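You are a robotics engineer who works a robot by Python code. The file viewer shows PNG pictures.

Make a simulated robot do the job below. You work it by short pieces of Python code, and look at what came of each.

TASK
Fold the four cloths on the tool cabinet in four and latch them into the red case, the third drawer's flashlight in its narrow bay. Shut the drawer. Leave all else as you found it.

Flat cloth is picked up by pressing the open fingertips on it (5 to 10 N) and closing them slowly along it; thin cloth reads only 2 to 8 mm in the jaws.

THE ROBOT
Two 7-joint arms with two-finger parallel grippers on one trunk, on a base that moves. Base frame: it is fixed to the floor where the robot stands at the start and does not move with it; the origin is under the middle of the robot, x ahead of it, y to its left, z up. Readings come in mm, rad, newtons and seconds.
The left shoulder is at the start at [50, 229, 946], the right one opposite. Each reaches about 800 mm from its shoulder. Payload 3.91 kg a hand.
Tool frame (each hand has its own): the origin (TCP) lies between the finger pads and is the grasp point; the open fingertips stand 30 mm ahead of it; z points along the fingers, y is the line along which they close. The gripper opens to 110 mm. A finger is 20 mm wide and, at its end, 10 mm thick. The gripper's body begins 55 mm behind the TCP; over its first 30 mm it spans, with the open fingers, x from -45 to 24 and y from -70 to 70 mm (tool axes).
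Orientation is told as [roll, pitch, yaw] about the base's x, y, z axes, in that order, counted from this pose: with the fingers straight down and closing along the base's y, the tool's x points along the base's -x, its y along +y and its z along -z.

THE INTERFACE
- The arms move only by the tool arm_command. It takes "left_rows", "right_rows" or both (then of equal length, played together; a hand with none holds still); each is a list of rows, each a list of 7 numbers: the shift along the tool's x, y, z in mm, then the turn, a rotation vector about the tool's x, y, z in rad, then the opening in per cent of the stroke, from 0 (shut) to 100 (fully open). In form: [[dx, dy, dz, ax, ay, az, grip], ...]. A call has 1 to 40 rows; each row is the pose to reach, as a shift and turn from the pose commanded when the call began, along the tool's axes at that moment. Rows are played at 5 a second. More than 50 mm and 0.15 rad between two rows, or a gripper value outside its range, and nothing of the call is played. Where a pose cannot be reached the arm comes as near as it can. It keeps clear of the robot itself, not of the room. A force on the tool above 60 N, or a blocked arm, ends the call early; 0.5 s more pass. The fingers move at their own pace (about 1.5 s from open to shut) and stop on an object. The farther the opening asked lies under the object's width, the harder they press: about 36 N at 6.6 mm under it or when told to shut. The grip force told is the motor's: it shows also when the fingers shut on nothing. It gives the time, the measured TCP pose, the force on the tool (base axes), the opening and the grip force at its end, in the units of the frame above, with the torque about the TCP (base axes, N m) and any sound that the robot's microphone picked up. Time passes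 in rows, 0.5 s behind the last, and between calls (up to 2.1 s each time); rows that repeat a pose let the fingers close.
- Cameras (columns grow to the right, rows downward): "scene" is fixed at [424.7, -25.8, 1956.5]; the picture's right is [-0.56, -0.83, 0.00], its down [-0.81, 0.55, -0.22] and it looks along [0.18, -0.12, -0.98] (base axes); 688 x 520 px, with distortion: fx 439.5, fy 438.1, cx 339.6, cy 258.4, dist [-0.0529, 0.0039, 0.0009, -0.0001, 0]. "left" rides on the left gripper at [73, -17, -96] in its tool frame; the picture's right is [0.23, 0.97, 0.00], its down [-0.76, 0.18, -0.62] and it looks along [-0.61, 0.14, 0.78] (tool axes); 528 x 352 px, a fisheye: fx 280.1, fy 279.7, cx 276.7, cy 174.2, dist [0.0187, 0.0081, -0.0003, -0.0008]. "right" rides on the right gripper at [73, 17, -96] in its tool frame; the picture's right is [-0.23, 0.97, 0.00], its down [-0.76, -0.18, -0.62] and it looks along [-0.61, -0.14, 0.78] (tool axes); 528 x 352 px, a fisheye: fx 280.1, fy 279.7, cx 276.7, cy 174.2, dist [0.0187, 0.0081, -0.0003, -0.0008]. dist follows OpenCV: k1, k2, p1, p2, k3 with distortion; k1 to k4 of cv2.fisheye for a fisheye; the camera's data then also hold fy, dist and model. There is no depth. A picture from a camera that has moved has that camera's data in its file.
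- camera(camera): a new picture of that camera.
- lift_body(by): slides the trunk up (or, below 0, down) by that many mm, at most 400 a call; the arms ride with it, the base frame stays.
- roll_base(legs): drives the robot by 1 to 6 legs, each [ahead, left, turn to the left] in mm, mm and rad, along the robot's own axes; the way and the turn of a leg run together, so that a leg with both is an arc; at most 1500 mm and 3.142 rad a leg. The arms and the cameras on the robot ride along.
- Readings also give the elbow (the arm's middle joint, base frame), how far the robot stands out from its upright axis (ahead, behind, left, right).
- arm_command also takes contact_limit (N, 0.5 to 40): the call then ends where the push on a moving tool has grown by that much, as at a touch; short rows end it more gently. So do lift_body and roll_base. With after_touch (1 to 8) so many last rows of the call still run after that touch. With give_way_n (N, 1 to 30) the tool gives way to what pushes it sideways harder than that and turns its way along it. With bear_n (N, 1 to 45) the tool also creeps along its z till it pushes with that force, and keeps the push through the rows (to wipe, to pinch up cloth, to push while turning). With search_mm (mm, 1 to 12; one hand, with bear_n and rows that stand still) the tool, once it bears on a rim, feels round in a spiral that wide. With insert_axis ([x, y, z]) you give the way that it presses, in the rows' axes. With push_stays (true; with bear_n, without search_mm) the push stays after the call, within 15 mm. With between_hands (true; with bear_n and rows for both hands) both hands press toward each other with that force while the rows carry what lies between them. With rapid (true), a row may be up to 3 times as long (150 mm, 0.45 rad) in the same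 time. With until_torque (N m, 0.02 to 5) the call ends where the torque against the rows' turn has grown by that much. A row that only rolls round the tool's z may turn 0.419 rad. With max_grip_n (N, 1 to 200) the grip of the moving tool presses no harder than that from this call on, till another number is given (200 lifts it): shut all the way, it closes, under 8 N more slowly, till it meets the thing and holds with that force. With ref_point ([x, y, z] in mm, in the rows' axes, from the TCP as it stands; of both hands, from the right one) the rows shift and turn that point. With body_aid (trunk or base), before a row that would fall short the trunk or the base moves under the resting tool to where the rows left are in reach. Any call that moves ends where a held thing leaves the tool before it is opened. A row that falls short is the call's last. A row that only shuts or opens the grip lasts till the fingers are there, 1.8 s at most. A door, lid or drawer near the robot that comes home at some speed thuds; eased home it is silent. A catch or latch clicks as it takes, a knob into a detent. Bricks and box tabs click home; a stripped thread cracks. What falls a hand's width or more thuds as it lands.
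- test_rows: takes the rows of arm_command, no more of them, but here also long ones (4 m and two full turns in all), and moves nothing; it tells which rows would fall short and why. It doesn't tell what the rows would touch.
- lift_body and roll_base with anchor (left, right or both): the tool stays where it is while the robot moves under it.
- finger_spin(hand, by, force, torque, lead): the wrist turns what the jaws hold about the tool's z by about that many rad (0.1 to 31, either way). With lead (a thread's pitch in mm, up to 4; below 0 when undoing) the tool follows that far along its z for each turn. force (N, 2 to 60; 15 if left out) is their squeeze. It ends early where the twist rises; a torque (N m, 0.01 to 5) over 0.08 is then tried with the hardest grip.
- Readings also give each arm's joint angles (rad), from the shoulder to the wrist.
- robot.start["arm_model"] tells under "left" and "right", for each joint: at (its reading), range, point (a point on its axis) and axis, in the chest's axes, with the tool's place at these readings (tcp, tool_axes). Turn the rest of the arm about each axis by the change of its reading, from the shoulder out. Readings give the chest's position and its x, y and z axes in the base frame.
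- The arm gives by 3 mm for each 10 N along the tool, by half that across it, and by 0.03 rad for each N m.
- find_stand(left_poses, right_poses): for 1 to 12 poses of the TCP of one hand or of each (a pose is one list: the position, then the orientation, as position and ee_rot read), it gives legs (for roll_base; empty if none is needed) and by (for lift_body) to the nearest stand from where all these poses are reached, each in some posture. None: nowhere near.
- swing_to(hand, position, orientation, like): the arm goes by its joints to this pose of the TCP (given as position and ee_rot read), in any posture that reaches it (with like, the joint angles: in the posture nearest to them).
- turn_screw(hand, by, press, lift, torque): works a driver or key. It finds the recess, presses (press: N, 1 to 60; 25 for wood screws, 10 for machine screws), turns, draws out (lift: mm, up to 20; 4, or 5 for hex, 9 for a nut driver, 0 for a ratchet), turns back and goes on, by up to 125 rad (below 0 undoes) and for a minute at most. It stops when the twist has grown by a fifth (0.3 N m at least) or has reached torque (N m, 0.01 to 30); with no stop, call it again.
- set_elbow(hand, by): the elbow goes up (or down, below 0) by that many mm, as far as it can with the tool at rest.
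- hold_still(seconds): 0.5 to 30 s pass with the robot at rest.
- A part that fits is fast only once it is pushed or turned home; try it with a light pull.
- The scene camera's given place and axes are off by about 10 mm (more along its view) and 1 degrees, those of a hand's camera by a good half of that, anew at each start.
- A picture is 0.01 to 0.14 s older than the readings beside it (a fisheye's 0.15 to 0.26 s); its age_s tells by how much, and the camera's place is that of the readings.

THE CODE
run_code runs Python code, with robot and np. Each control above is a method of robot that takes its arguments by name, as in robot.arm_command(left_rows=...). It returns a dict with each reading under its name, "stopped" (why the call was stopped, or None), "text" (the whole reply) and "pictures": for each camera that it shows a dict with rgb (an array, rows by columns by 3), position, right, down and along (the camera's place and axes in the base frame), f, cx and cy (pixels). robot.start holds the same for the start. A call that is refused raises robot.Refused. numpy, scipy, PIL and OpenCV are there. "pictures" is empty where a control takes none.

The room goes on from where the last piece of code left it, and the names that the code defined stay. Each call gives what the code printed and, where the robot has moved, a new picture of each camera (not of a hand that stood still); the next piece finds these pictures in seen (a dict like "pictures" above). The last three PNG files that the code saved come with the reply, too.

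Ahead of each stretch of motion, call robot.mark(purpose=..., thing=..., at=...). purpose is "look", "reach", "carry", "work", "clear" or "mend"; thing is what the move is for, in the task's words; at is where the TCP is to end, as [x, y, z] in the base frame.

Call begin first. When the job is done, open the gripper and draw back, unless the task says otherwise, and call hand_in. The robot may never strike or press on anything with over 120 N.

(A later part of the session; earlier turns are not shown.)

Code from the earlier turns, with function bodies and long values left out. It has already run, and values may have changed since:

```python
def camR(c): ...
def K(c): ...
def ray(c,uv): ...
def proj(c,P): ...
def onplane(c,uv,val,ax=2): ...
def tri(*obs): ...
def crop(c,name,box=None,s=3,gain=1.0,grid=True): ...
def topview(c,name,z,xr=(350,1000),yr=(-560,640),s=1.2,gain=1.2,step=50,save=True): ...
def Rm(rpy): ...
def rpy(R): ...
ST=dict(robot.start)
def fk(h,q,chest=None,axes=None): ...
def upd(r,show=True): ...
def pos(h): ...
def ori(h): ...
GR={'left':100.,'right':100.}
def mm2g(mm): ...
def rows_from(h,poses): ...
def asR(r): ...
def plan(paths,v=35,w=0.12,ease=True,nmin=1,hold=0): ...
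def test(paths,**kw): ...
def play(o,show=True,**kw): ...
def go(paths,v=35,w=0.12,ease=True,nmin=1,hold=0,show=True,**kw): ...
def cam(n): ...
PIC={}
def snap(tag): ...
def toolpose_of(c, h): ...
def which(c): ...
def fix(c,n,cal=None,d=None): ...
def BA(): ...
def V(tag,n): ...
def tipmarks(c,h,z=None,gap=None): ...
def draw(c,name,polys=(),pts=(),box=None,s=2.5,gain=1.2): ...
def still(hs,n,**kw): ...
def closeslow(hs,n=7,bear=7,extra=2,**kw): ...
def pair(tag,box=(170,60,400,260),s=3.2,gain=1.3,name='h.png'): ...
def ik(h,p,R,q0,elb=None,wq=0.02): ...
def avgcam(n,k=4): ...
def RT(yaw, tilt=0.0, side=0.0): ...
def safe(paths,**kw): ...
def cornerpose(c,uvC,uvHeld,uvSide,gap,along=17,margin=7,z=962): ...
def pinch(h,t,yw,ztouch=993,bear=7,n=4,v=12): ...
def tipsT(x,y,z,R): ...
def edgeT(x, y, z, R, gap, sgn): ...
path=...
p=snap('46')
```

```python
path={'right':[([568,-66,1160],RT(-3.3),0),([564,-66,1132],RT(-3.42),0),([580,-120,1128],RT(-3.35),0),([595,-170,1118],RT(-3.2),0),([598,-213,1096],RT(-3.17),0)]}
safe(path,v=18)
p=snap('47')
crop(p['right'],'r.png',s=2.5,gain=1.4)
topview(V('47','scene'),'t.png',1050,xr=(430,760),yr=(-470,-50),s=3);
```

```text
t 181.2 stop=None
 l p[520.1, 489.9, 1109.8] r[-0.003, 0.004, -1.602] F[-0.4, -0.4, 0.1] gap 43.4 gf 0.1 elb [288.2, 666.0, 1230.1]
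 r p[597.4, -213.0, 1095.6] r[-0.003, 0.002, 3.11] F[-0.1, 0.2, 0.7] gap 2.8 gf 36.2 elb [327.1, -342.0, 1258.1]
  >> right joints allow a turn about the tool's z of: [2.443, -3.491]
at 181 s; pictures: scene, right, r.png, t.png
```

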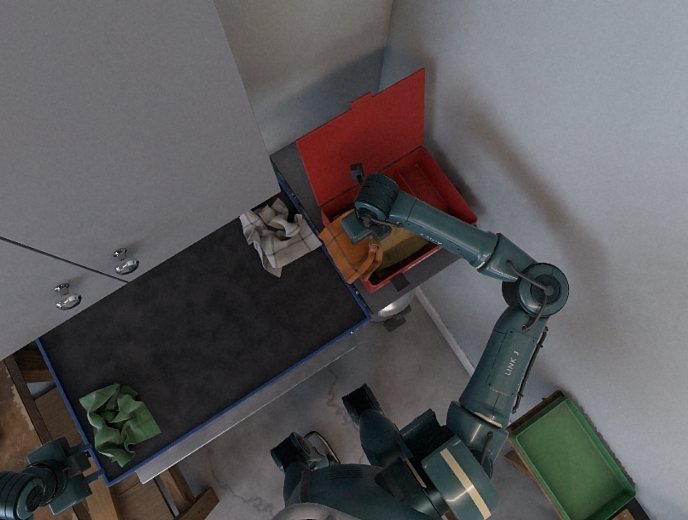

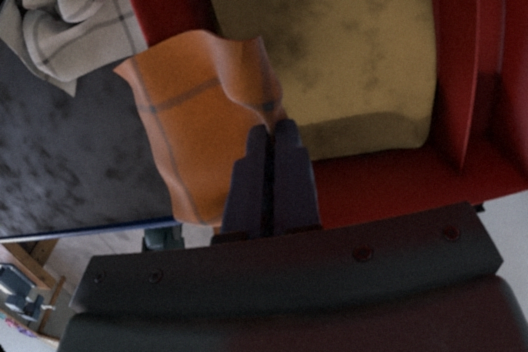

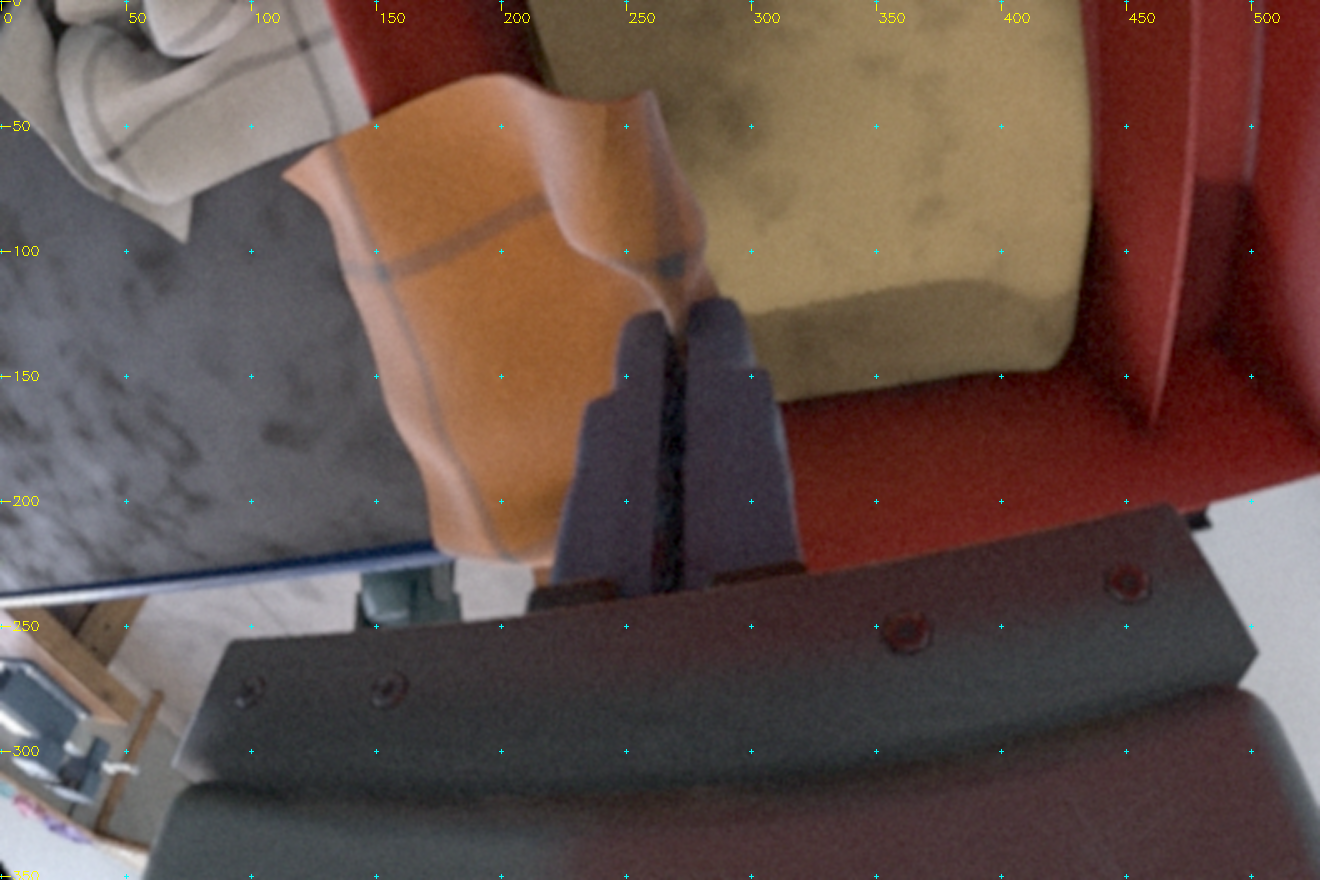

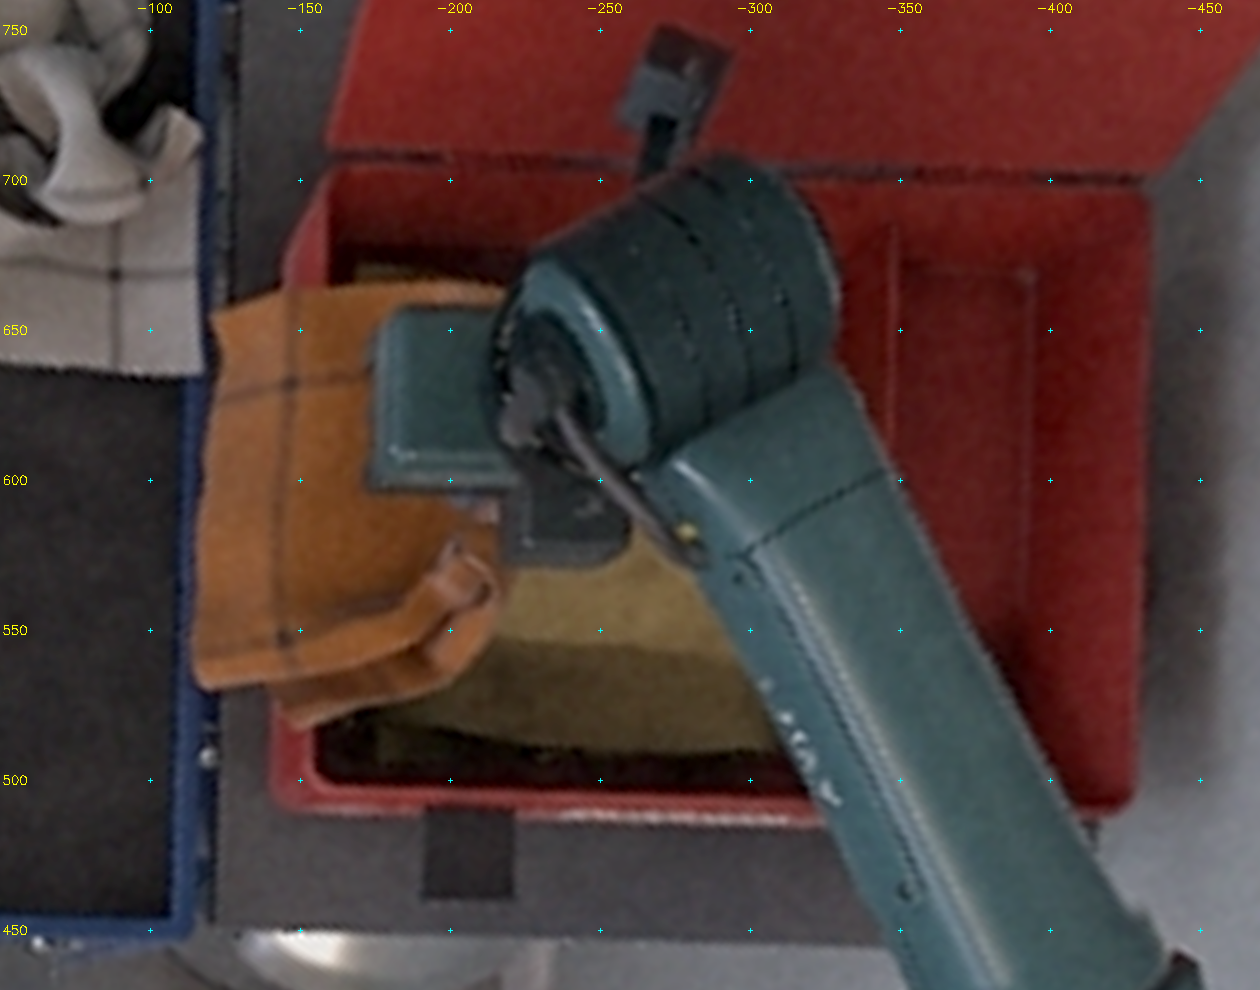

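```python
Ya=-3.15
path={'right':[([608,-248,1062],RT(Ya,0,0.1),0),(tipsT(611,-262,1006,RT(Ya,0,0.22)),RT(Ya,0,0.22),0),(tipsT(603,-282,999,RT(Ya,0,0.27)),RT(Ya,0,0.27),0),(tipsT(590,-300,999,RT(Ya,0,0.28)),RT(Ya,0,0.28),0)]}
safe(path,v=13)
p=snap('48')
crop(p['right'],'r.png',s=2.5,gain=1.4)
topview(V('48','scene'),'t.png',990,xr=(430,760),yr=(-500,-80),s=3,gain=1.5);
```

```text
t 184.1 stop=None
 l p[520.1, 490.0, 1109.7] r[-0.003, 0.004, -1.602] F[-0.4, -0.5, 0.1] gap 43.4 gf 0.0 elb [288.2, 666.0, 1230.1]
 r p[590.4, -308.8, 1028.9] r[-0.279, -0.005, 3.133] F[-0.2, 0.4, 0.9] gap 2.8 gf 36.2 elb [290.2, -364.9, 1220.0]
  >> right joints allow a turn about the tool's z of: [2.967, -2.967]
at 184 s; pictures: scene, right, r.png, t.png
```

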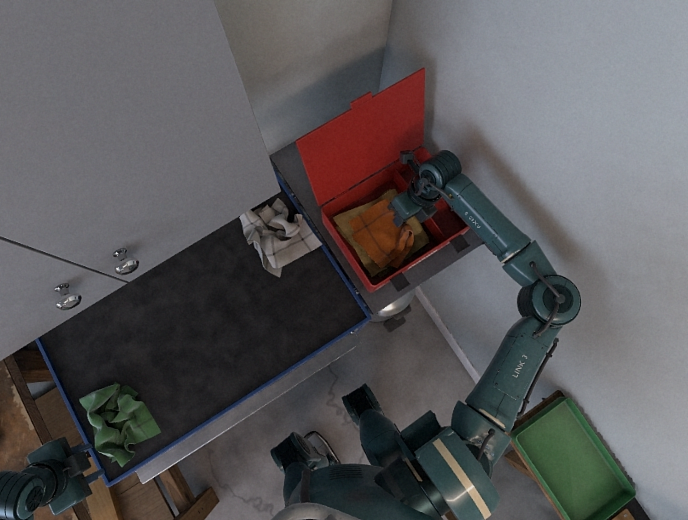

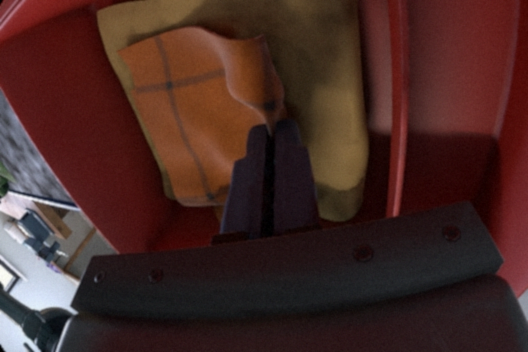

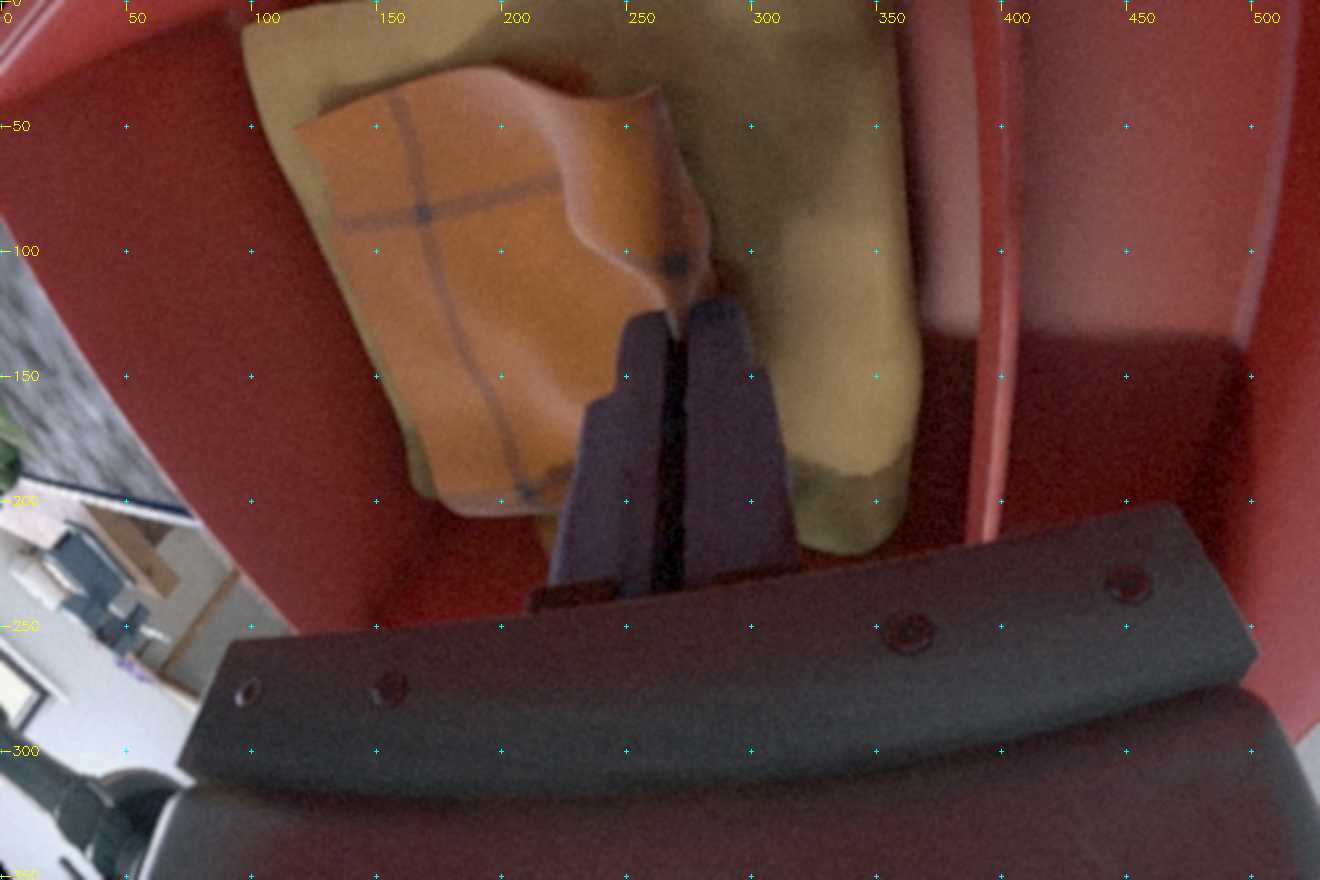

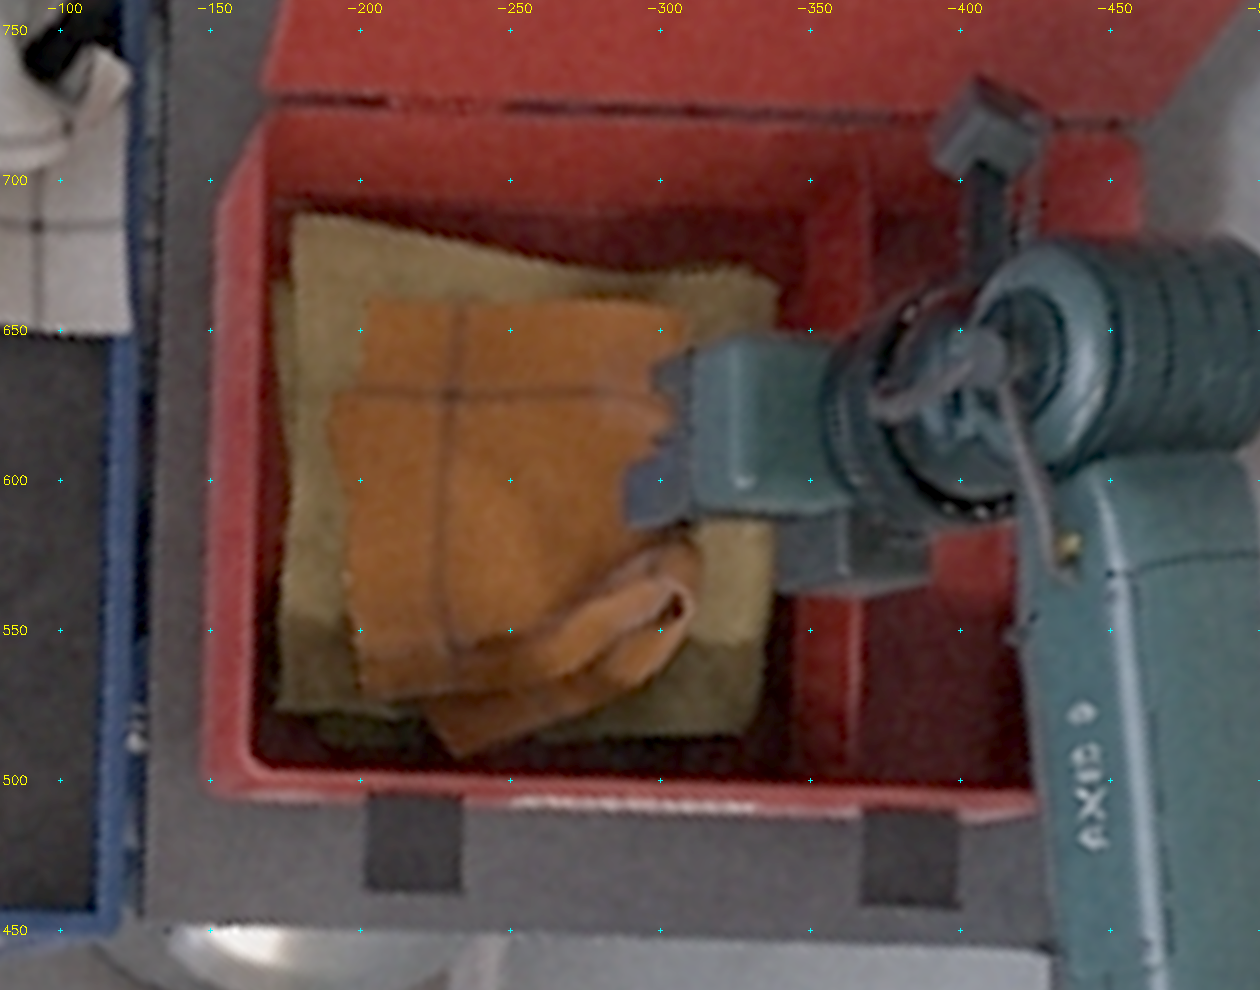

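```python
robot.mark(purpose='mend',thing='straighten the second fold of the orange cloth on the cabinet',at=[565,105,1000])
path={'right':[([592,-285,1092],RT(-3.1,0,0.1),0),([590,-235,1180],RT(-2.7),0),([572,-40,1195],RT(-1.6),0),([565,190,1170],RT(-0.35),0),([565,262,1135],RT(-0.03),0)]}
safe(path,v=34,w=0.14)
path={'right':[([565,235,1098],None,0),([565,180,1050],RT(-0.03,0,0.2),0),(tipsT(565,120,975,RT(-0.03,0,0.45)),RT(-0.03,0,0.45),0)]}
safe(path,v=20)
p=snap('49')
crop(p['right'],'r.png',s=2.5,gain=1.2)
topview(V('49','scene'),'t.png',966,xr=(450,720),yr=(0,400),s=3,gain=1.3);
```

```text
t 189.9 stop=None
 l p[520.2, 489.9, 1109.8] r[-0.004, 0.005, -1.604] F[-0.5, -0.4, 0.1] gap 43.4 gf 0.1 elb [287.0, 666.0, 1231.0]
 r p[563.6, 262.9, 1133.5] r[-0.004, -0.002, -0.031] F[0.0, 0.1, 0.7] gap 2.4 gf 35.9 elb [467.1, -18.0, 1282.1]
  >> right joints allow a turn about the tool's z of: [5.061, -1.222]
t 192.9 stop=None
 l p[520.1, 490.0, 1109.8] r[-0.003, 0.003, -1.602] F[-0.5, -0.4, 0.1] gap 43.4 gf 0.1 elb [287.0, 666.0, 1231.0]
 r p[565.3, 106.2, 1002.2] r[0.447, 0.01, -0.026] F[-0.1, 0.6, 1.4] gap 2.4 gf 35.9 elb [431.9, -245.0, 1173.1]
  >> right joints allow a turn about the tool's z of: [5.061, -0.873]
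at 193 s; pictures: scene, right, r.png, t.png
```

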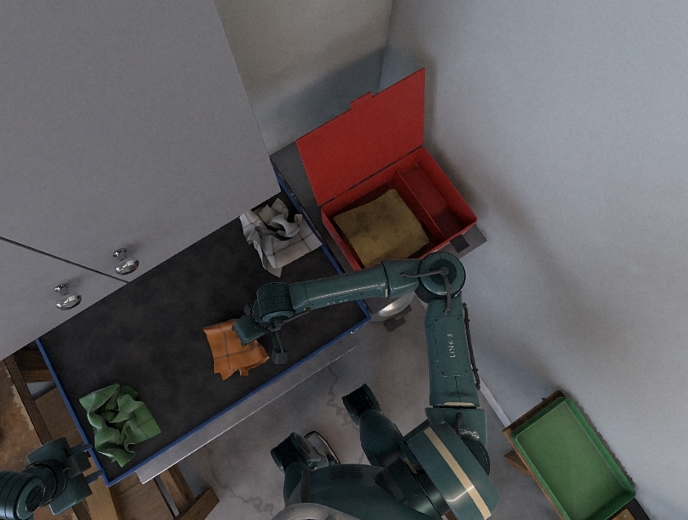

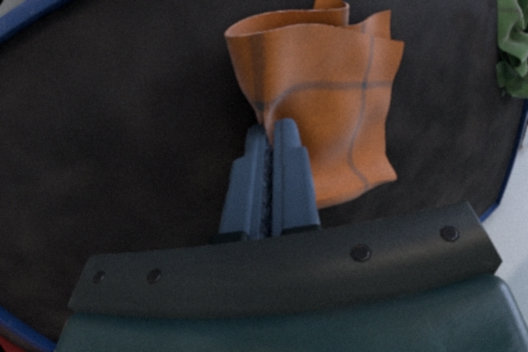

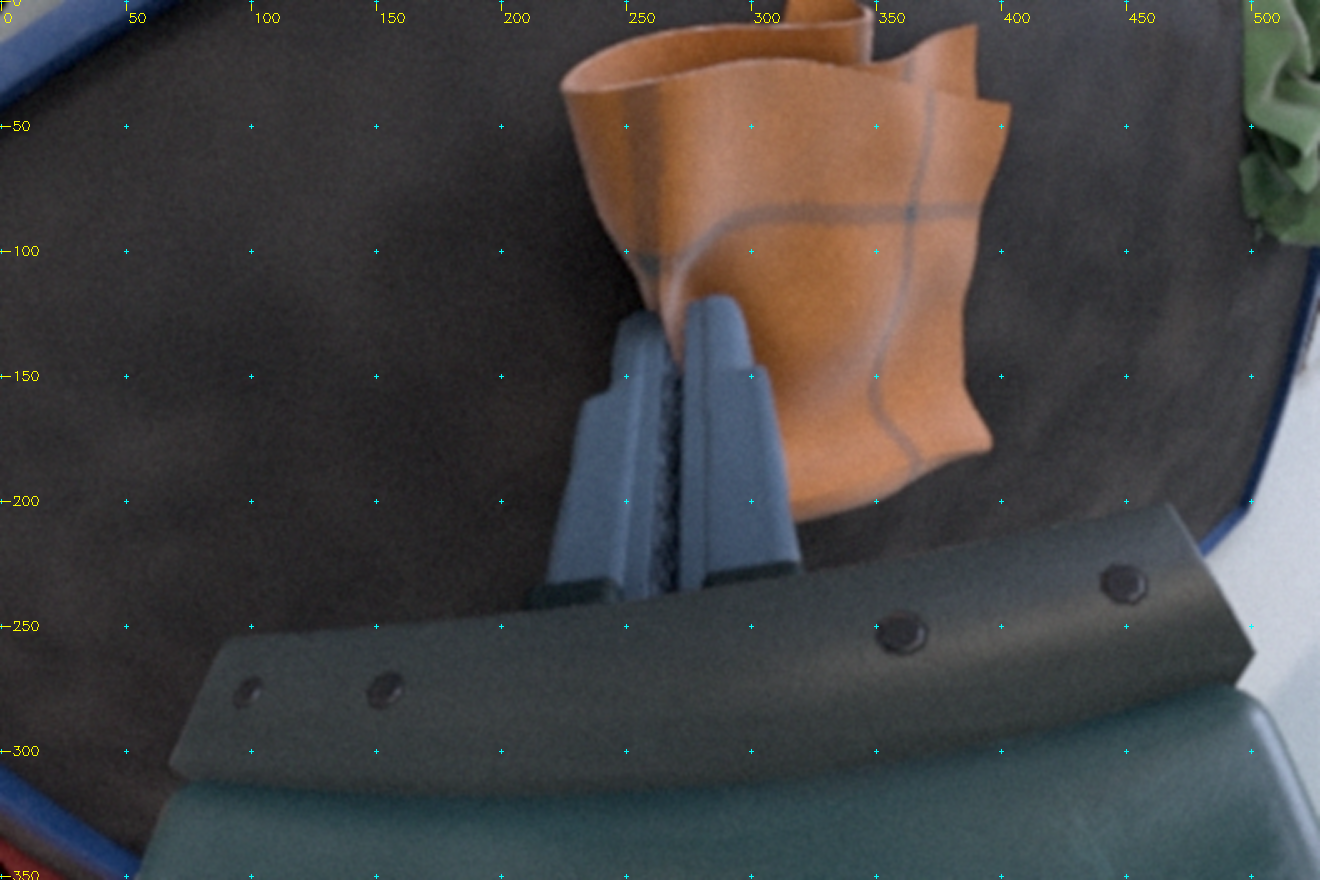

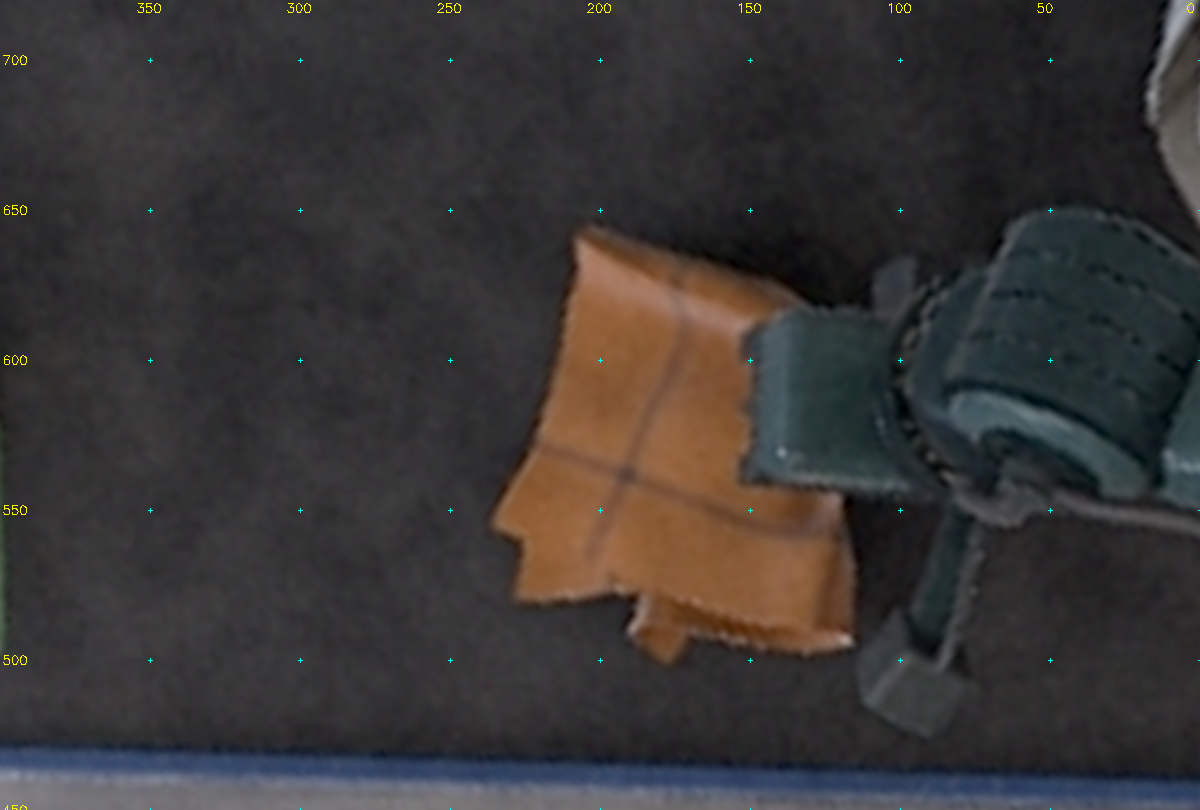

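```python
path={'right':[([565,130,1060],RT(-0.03,0,0.2),0),([565,215,1128],RT(-0.03),0),([565,305,1122],RT(-0.03),0)]}
safe(path,v=26)
p=snap('50a')
path={'right':[([565,270,1103],None,0),([565,205,1082],None,0),([565,140,1045],RT(-0.03,0,0.2),0),(tipsT(565,100,975,RT(-0.03,0,0.45)),RT(-0.03,0,0.45),0)]}
safe(path,v=20)
p=snap('50')
crop(PIC['50a']['right'],'r0.png',box=(150,0,420,240),s=3,gain=1.2)
crop(p['right'],'r.png',s=2.5,gain=1.2)
topview(V('50','scene'),'t.png',966,xr=(450,720),yr=(0,400),s=3,gain=1.3);
```

```text
t 195.8 stop=None
 l p[520.2, 489.9, 1109.7] r[-0.003, 0.005, -1.604] F[-0.4, -0.4, 0.2] gap 43.4 gf 0.1 elb [288.1, 666.1, 1230.0]
 r p[565.4, 304.7, 1122.4] r[0.009, 0.002, -0.028] F[0.1, 0.4, 0.6] gap 2.4 gf 36.1 elb [455.2, 26.1, 1276.0]
  >> right joints allow a turn about the tool's z of: [4.887, -1.047]
t 199.7 stop=None
 l p[520.2, 490.1, 1109.7] r[-0.003, 0.003, -1.602] F[-0.4, -0.2, 0.2] gap 43.4 gf 0.1 elb [287.0, 666.0, 1230.0]
 r p[564.4, 86.9, 1003.1] r[0.445, 0.016, -0.028] F[-0.2, 0.4, 1.2] gap 2.4 gf 36.2 elb [423.0, -260.0, 1177.9]
  >> right joints allow a turn about the tool's z of: [5.061, -0.873]
at 200 s; pictures: scene, right, r0.png, r.png, t.png
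```

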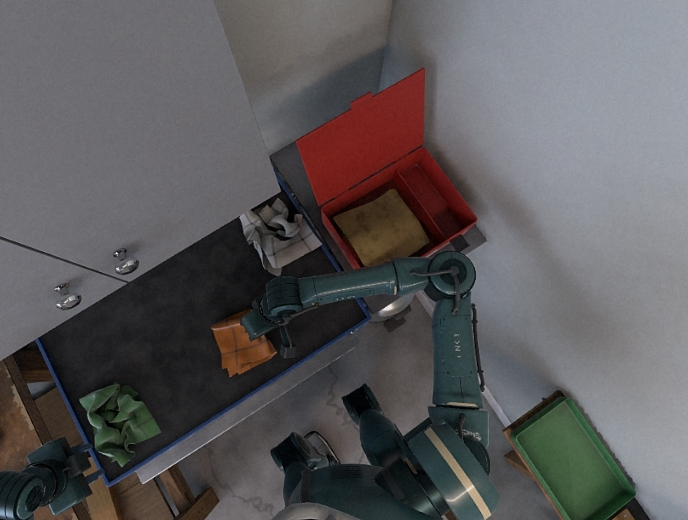

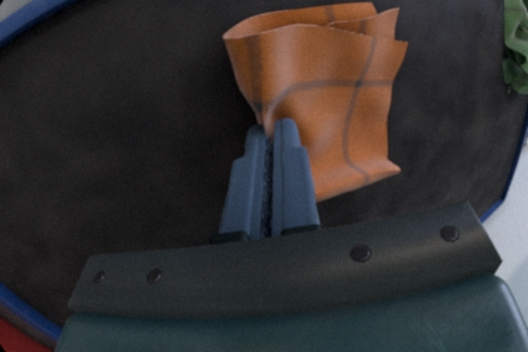

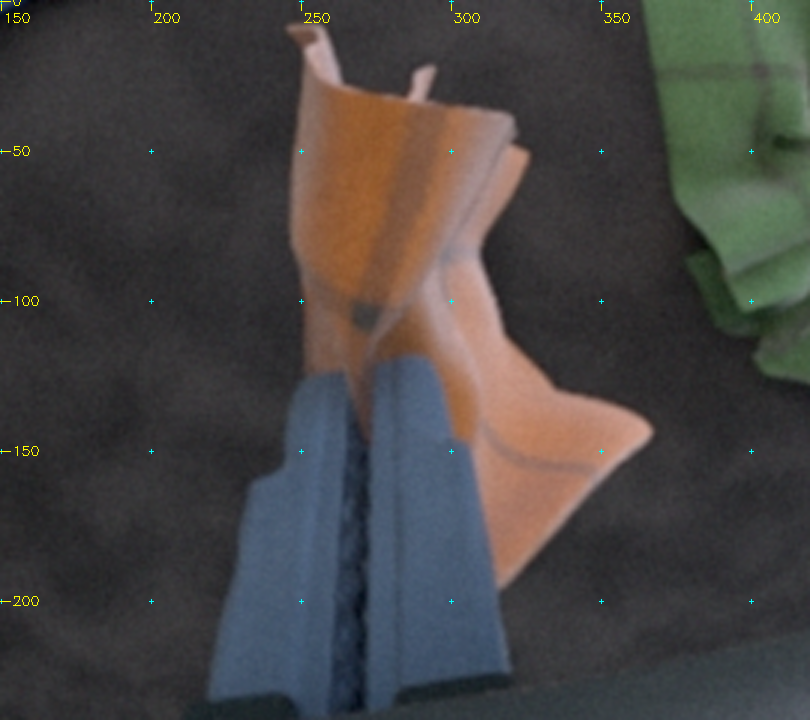

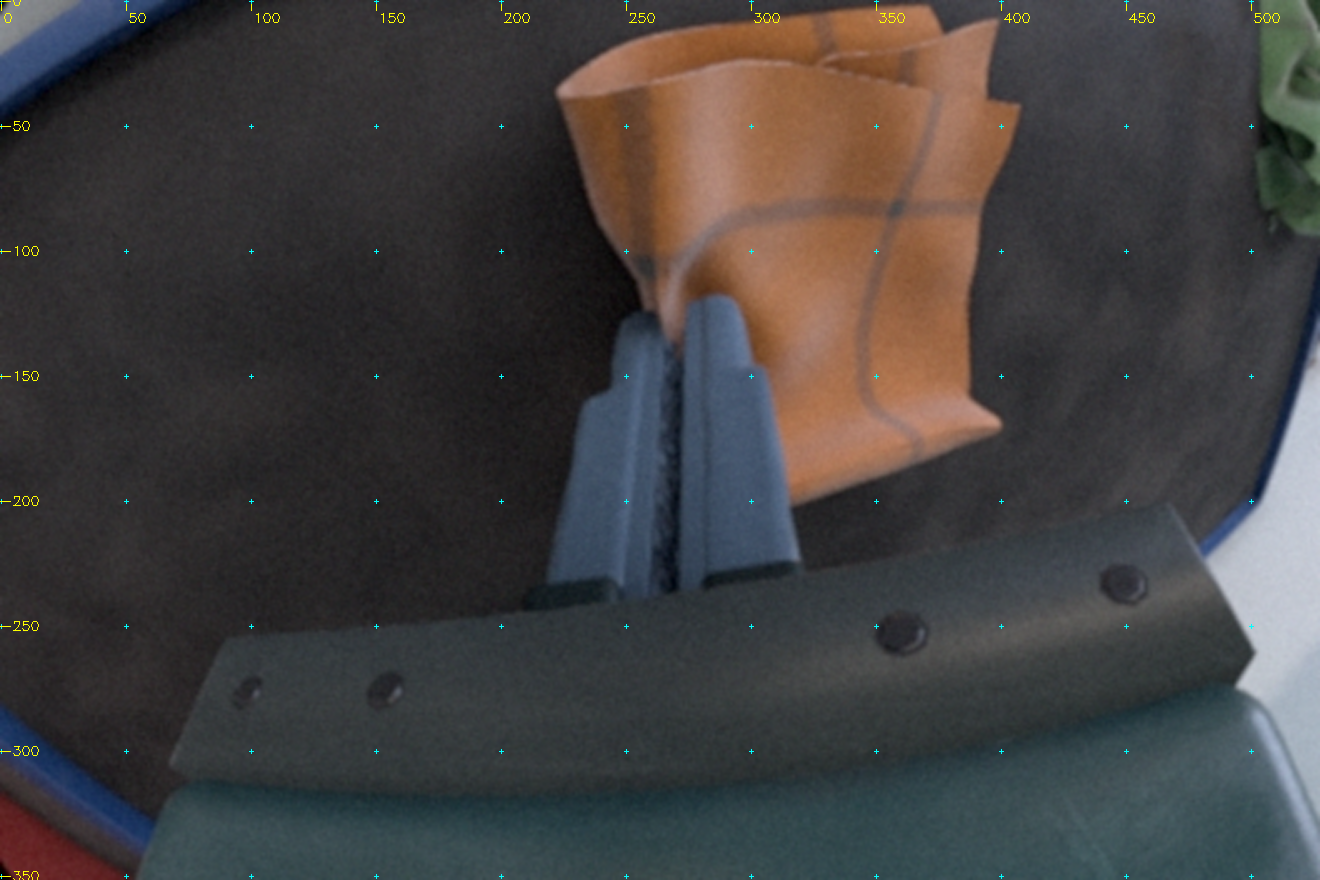

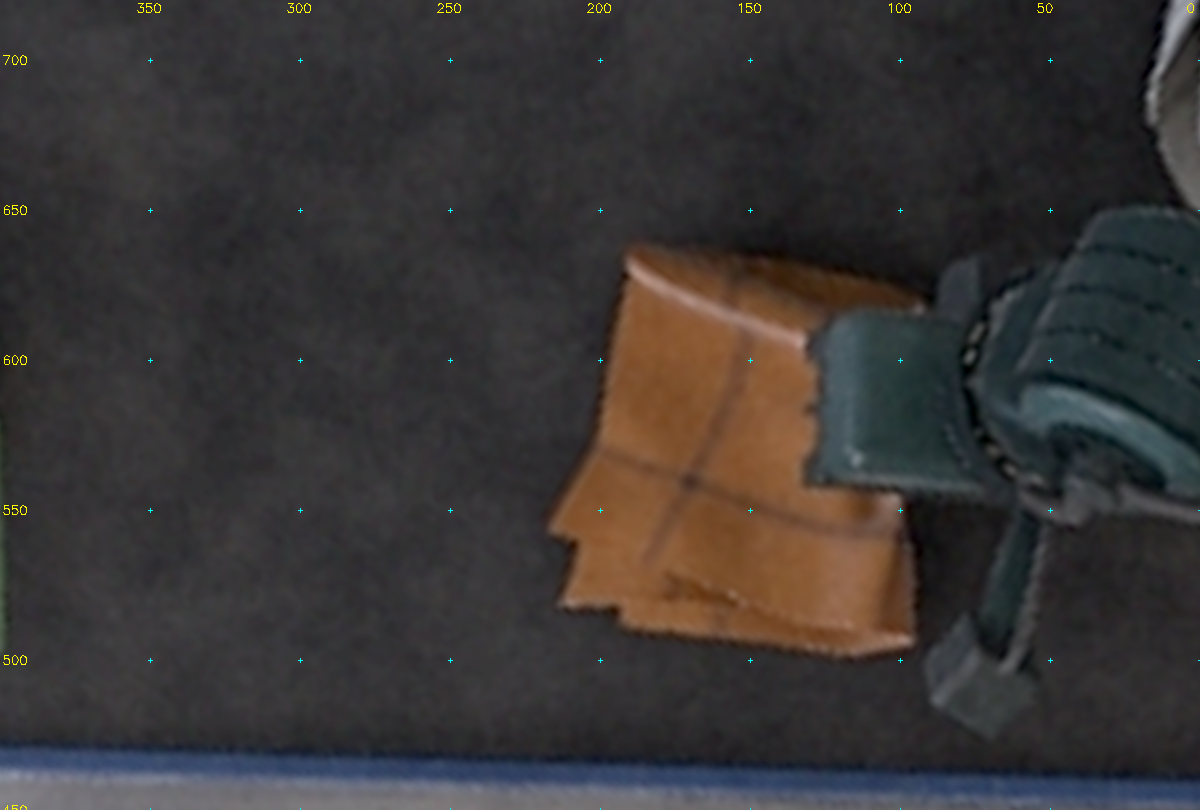

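```python
import inspect
snap('51')
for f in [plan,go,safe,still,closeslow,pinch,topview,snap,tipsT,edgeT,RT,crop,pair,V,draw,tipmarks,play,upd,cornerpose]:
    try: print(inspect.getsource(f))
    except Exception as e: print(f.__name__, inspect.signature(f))
print(pos('right'),ori('right'),pos('left'),ori('left'),GR)
print(ST.keys())
```

```text
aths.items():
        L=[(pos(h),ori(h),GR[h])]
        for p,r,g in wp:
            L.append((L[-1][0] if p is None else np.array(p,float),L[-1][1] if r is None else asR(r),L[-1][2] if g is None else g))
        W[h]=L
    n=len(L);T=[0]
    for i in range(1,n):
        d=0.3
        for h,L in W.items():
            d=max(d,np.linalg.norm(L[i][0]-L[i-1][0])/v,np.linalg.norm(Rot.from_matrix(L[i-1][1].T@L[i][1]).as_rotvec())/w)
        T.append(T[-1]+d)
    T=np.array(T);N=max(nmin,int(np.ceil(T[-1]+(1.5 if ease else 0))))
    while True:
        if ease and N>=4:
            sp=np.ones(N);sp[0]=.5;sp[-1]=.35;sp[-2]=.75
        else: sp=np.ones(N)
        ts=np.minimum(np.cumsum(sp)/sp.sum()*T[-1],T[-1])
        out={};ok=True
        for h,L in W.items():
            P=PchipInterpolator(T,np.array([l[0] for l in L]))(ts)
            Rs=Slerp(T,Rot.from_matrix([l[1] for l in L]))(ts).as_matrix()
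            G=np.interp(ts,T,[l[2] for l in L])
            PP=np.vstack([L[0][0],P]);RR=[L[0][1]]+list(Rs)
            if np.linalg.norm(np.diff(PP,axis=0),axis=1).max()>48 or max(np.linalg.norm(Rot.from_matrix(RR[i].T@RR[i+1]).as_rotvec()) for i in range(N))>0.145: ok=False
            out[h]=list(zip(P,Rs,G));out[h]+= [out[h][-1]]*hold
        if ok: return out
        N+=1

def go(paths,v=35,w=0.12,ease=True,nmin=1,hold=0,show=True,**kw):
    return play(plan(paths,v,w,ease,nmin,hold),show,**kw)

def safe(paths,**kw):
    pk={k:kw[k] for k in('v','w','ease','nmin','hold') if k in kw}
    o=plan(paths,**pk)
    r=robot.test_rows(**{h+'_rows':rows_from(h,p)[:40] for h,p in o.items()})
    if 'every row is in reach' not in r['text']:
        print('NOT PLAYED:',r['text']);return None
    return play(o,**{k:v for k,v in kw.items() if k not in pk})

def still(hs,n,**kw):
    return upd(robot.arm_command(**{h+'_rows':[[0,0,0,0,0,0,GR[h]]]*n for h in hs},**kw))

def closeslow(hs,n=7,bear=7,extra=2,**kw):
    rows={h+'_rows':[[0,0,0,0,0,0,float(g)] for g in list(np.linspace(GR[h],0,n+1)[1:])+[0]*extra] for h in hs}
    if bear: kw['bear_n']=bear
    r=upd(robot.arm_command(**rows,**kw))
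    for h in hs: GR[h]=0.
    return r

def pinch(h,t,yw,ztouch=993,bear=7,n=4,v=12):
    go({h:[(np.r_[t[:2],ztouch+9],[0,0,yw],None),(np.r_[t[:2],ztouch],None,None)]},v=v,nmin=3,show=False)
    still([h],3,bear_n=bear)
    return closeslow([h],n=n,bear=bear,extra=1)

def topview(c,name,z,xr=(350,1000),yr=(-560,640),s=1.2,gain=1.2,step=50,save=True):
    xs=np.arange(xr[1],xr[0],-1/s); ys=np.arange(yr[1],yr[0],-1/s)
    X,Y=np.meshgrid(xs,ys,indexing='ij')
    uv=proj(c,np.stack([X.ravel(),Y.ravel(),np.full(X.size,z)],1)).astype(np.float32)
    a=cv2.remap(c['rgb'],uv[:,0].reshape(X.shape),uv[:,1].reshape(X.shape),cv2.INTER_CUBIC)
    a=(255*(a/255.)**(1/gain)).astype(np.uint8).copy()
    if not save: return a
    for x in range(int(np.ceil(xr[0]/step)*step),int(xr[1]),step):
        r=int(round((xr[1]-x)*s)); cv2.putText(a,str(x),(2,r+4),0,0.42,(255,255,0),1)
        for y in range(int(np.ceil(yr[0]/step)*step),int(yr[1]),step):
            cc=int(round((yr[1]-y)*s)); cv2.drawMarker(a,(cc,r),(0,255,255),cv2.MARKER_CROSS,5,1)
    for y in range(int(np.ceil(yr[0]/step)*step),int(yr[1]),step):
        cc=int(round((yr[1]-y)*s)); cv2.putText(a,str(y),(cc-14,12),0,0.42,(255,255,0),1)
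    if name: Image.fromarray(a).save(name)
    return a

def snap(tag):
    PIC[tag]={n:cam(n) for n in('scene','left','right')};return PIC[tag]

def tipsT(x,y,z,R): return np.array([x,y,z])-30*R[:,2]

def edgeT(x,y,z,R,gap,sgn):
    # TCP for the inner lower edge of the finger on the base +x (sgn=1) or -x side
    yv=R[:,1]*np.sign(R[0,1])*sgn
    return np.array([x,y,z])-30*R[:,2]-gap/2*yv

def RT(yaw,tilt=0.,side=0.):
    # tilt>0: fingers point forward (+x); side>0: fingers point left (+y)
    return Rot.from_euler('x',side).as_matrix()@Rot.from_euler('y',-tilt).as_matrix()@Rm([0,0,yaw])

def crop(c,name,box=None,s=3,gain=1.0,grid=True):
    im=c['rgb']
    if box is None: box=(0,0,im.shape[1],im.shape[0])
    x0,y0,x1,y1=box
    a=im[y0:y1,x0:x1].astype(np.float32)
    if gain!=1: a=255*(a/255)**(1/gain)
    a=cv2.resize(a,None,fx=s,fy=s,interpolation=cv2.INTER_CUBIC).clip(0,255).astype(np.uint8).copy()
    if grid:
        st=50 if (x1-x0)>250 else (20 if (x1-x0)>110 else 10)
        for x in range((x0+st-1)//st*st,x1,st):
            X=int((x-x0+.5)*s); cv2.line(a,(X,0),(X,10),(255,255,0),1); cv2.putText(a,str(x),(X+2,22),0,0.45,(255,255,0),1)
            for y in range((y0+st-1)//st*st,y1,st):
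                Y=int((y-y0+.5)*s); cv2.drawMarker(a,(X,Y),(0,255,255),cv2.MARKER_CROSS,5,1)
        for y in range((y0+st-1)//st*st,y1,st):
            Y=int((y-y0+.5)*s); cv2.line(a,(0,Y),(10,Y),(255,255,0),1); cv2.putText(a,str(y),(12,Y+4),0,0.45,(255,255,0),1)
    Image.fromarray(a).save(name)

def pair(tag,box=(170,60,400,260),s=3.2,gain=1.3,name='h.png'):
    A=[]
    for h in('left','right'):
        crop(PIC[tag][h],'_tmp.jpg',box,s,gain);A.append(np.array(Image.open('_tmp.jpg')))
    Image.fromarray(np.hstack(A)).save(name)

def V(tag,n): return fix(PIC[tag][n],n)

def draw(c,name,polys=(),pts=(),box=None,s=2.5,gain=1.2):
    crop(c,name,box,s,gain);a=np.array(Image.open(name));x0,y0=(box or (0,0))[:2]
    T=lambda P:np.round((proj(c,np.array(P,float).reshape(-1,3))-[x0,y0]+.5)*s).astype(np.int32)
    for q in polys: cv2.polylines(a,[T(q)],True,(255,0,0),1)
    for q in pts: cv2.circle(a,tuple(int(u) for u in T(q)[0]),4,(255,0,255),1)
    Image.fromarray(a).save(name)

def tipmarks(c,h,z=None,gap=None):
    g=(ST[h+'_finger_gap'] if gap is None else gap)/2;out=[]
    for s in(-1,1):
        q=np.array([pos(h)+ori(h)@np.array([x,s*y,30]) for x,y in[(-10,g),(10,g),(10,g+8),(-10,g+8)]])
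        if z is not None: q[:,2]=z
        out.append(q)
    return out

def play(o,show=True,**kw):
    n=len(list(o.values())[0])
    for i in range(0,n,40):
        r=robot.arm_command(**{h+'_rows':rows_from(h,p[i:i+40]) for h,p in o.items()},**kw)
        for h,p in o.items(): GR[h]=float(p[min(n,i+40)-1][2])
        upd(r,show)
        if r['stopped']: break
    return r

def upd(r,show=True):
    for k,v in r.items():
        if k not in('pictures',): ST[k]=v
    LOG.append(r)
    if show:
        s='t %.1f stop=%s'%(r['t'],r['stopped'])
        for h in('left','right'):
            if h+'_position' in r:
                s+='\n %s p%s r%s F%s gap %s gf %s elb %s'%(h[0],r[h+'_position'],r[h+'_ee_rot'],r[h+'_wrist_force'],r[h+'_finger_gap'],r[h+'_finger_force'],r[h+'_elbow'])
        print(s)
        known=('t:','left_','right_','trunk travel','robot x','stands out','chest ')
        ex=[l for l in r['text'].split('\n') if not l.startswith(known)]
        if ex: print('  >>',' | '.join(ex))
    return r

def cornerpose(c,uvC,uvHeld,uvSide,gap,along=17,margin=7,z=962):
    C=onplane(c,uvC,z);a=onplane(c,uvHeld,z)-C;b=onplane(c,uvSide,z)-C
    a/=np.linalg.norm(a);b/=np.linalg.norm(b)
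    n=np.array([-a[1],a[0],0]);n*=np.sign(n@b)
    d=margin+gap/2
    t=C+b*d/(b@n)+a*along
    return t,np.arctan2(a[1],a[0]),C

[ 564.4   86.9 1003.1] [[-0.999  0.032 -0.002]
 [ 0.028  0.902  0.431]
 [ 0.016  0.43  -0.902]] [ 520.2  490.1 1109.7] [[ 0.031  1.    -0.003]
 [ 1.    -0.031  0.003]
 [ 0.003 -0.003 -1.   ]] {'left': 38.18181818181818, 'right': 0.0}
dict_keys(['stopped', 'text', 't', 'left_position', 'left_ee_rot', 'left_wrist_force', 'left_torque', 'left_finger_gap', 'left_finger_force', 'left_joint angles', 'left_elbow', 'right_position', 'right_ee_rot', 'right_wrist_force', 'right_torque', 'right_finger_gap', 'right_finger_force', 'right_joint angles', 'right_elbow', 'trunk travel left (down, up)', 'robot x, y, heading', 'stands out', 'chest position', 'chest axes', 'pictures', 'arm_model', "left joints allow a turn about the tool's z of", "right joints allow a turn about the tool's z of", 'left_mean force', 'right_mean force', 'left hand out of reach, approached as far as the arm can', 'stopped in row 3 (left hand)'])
at 200 s; pictures: none, as the robot has not moved
```

```python
topview(V('51','scene'),'a.png',965,xr=(420,920),yr=(-480,600),s=1.4)
crop(PIC['51']['right'],'b.png',None,2.4,1.2)
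crop(PIC['51']['left'],'c.png',None,2.4,1.2)
```

```text
at 200 s; pictures: a.png, b.png, c.png
```

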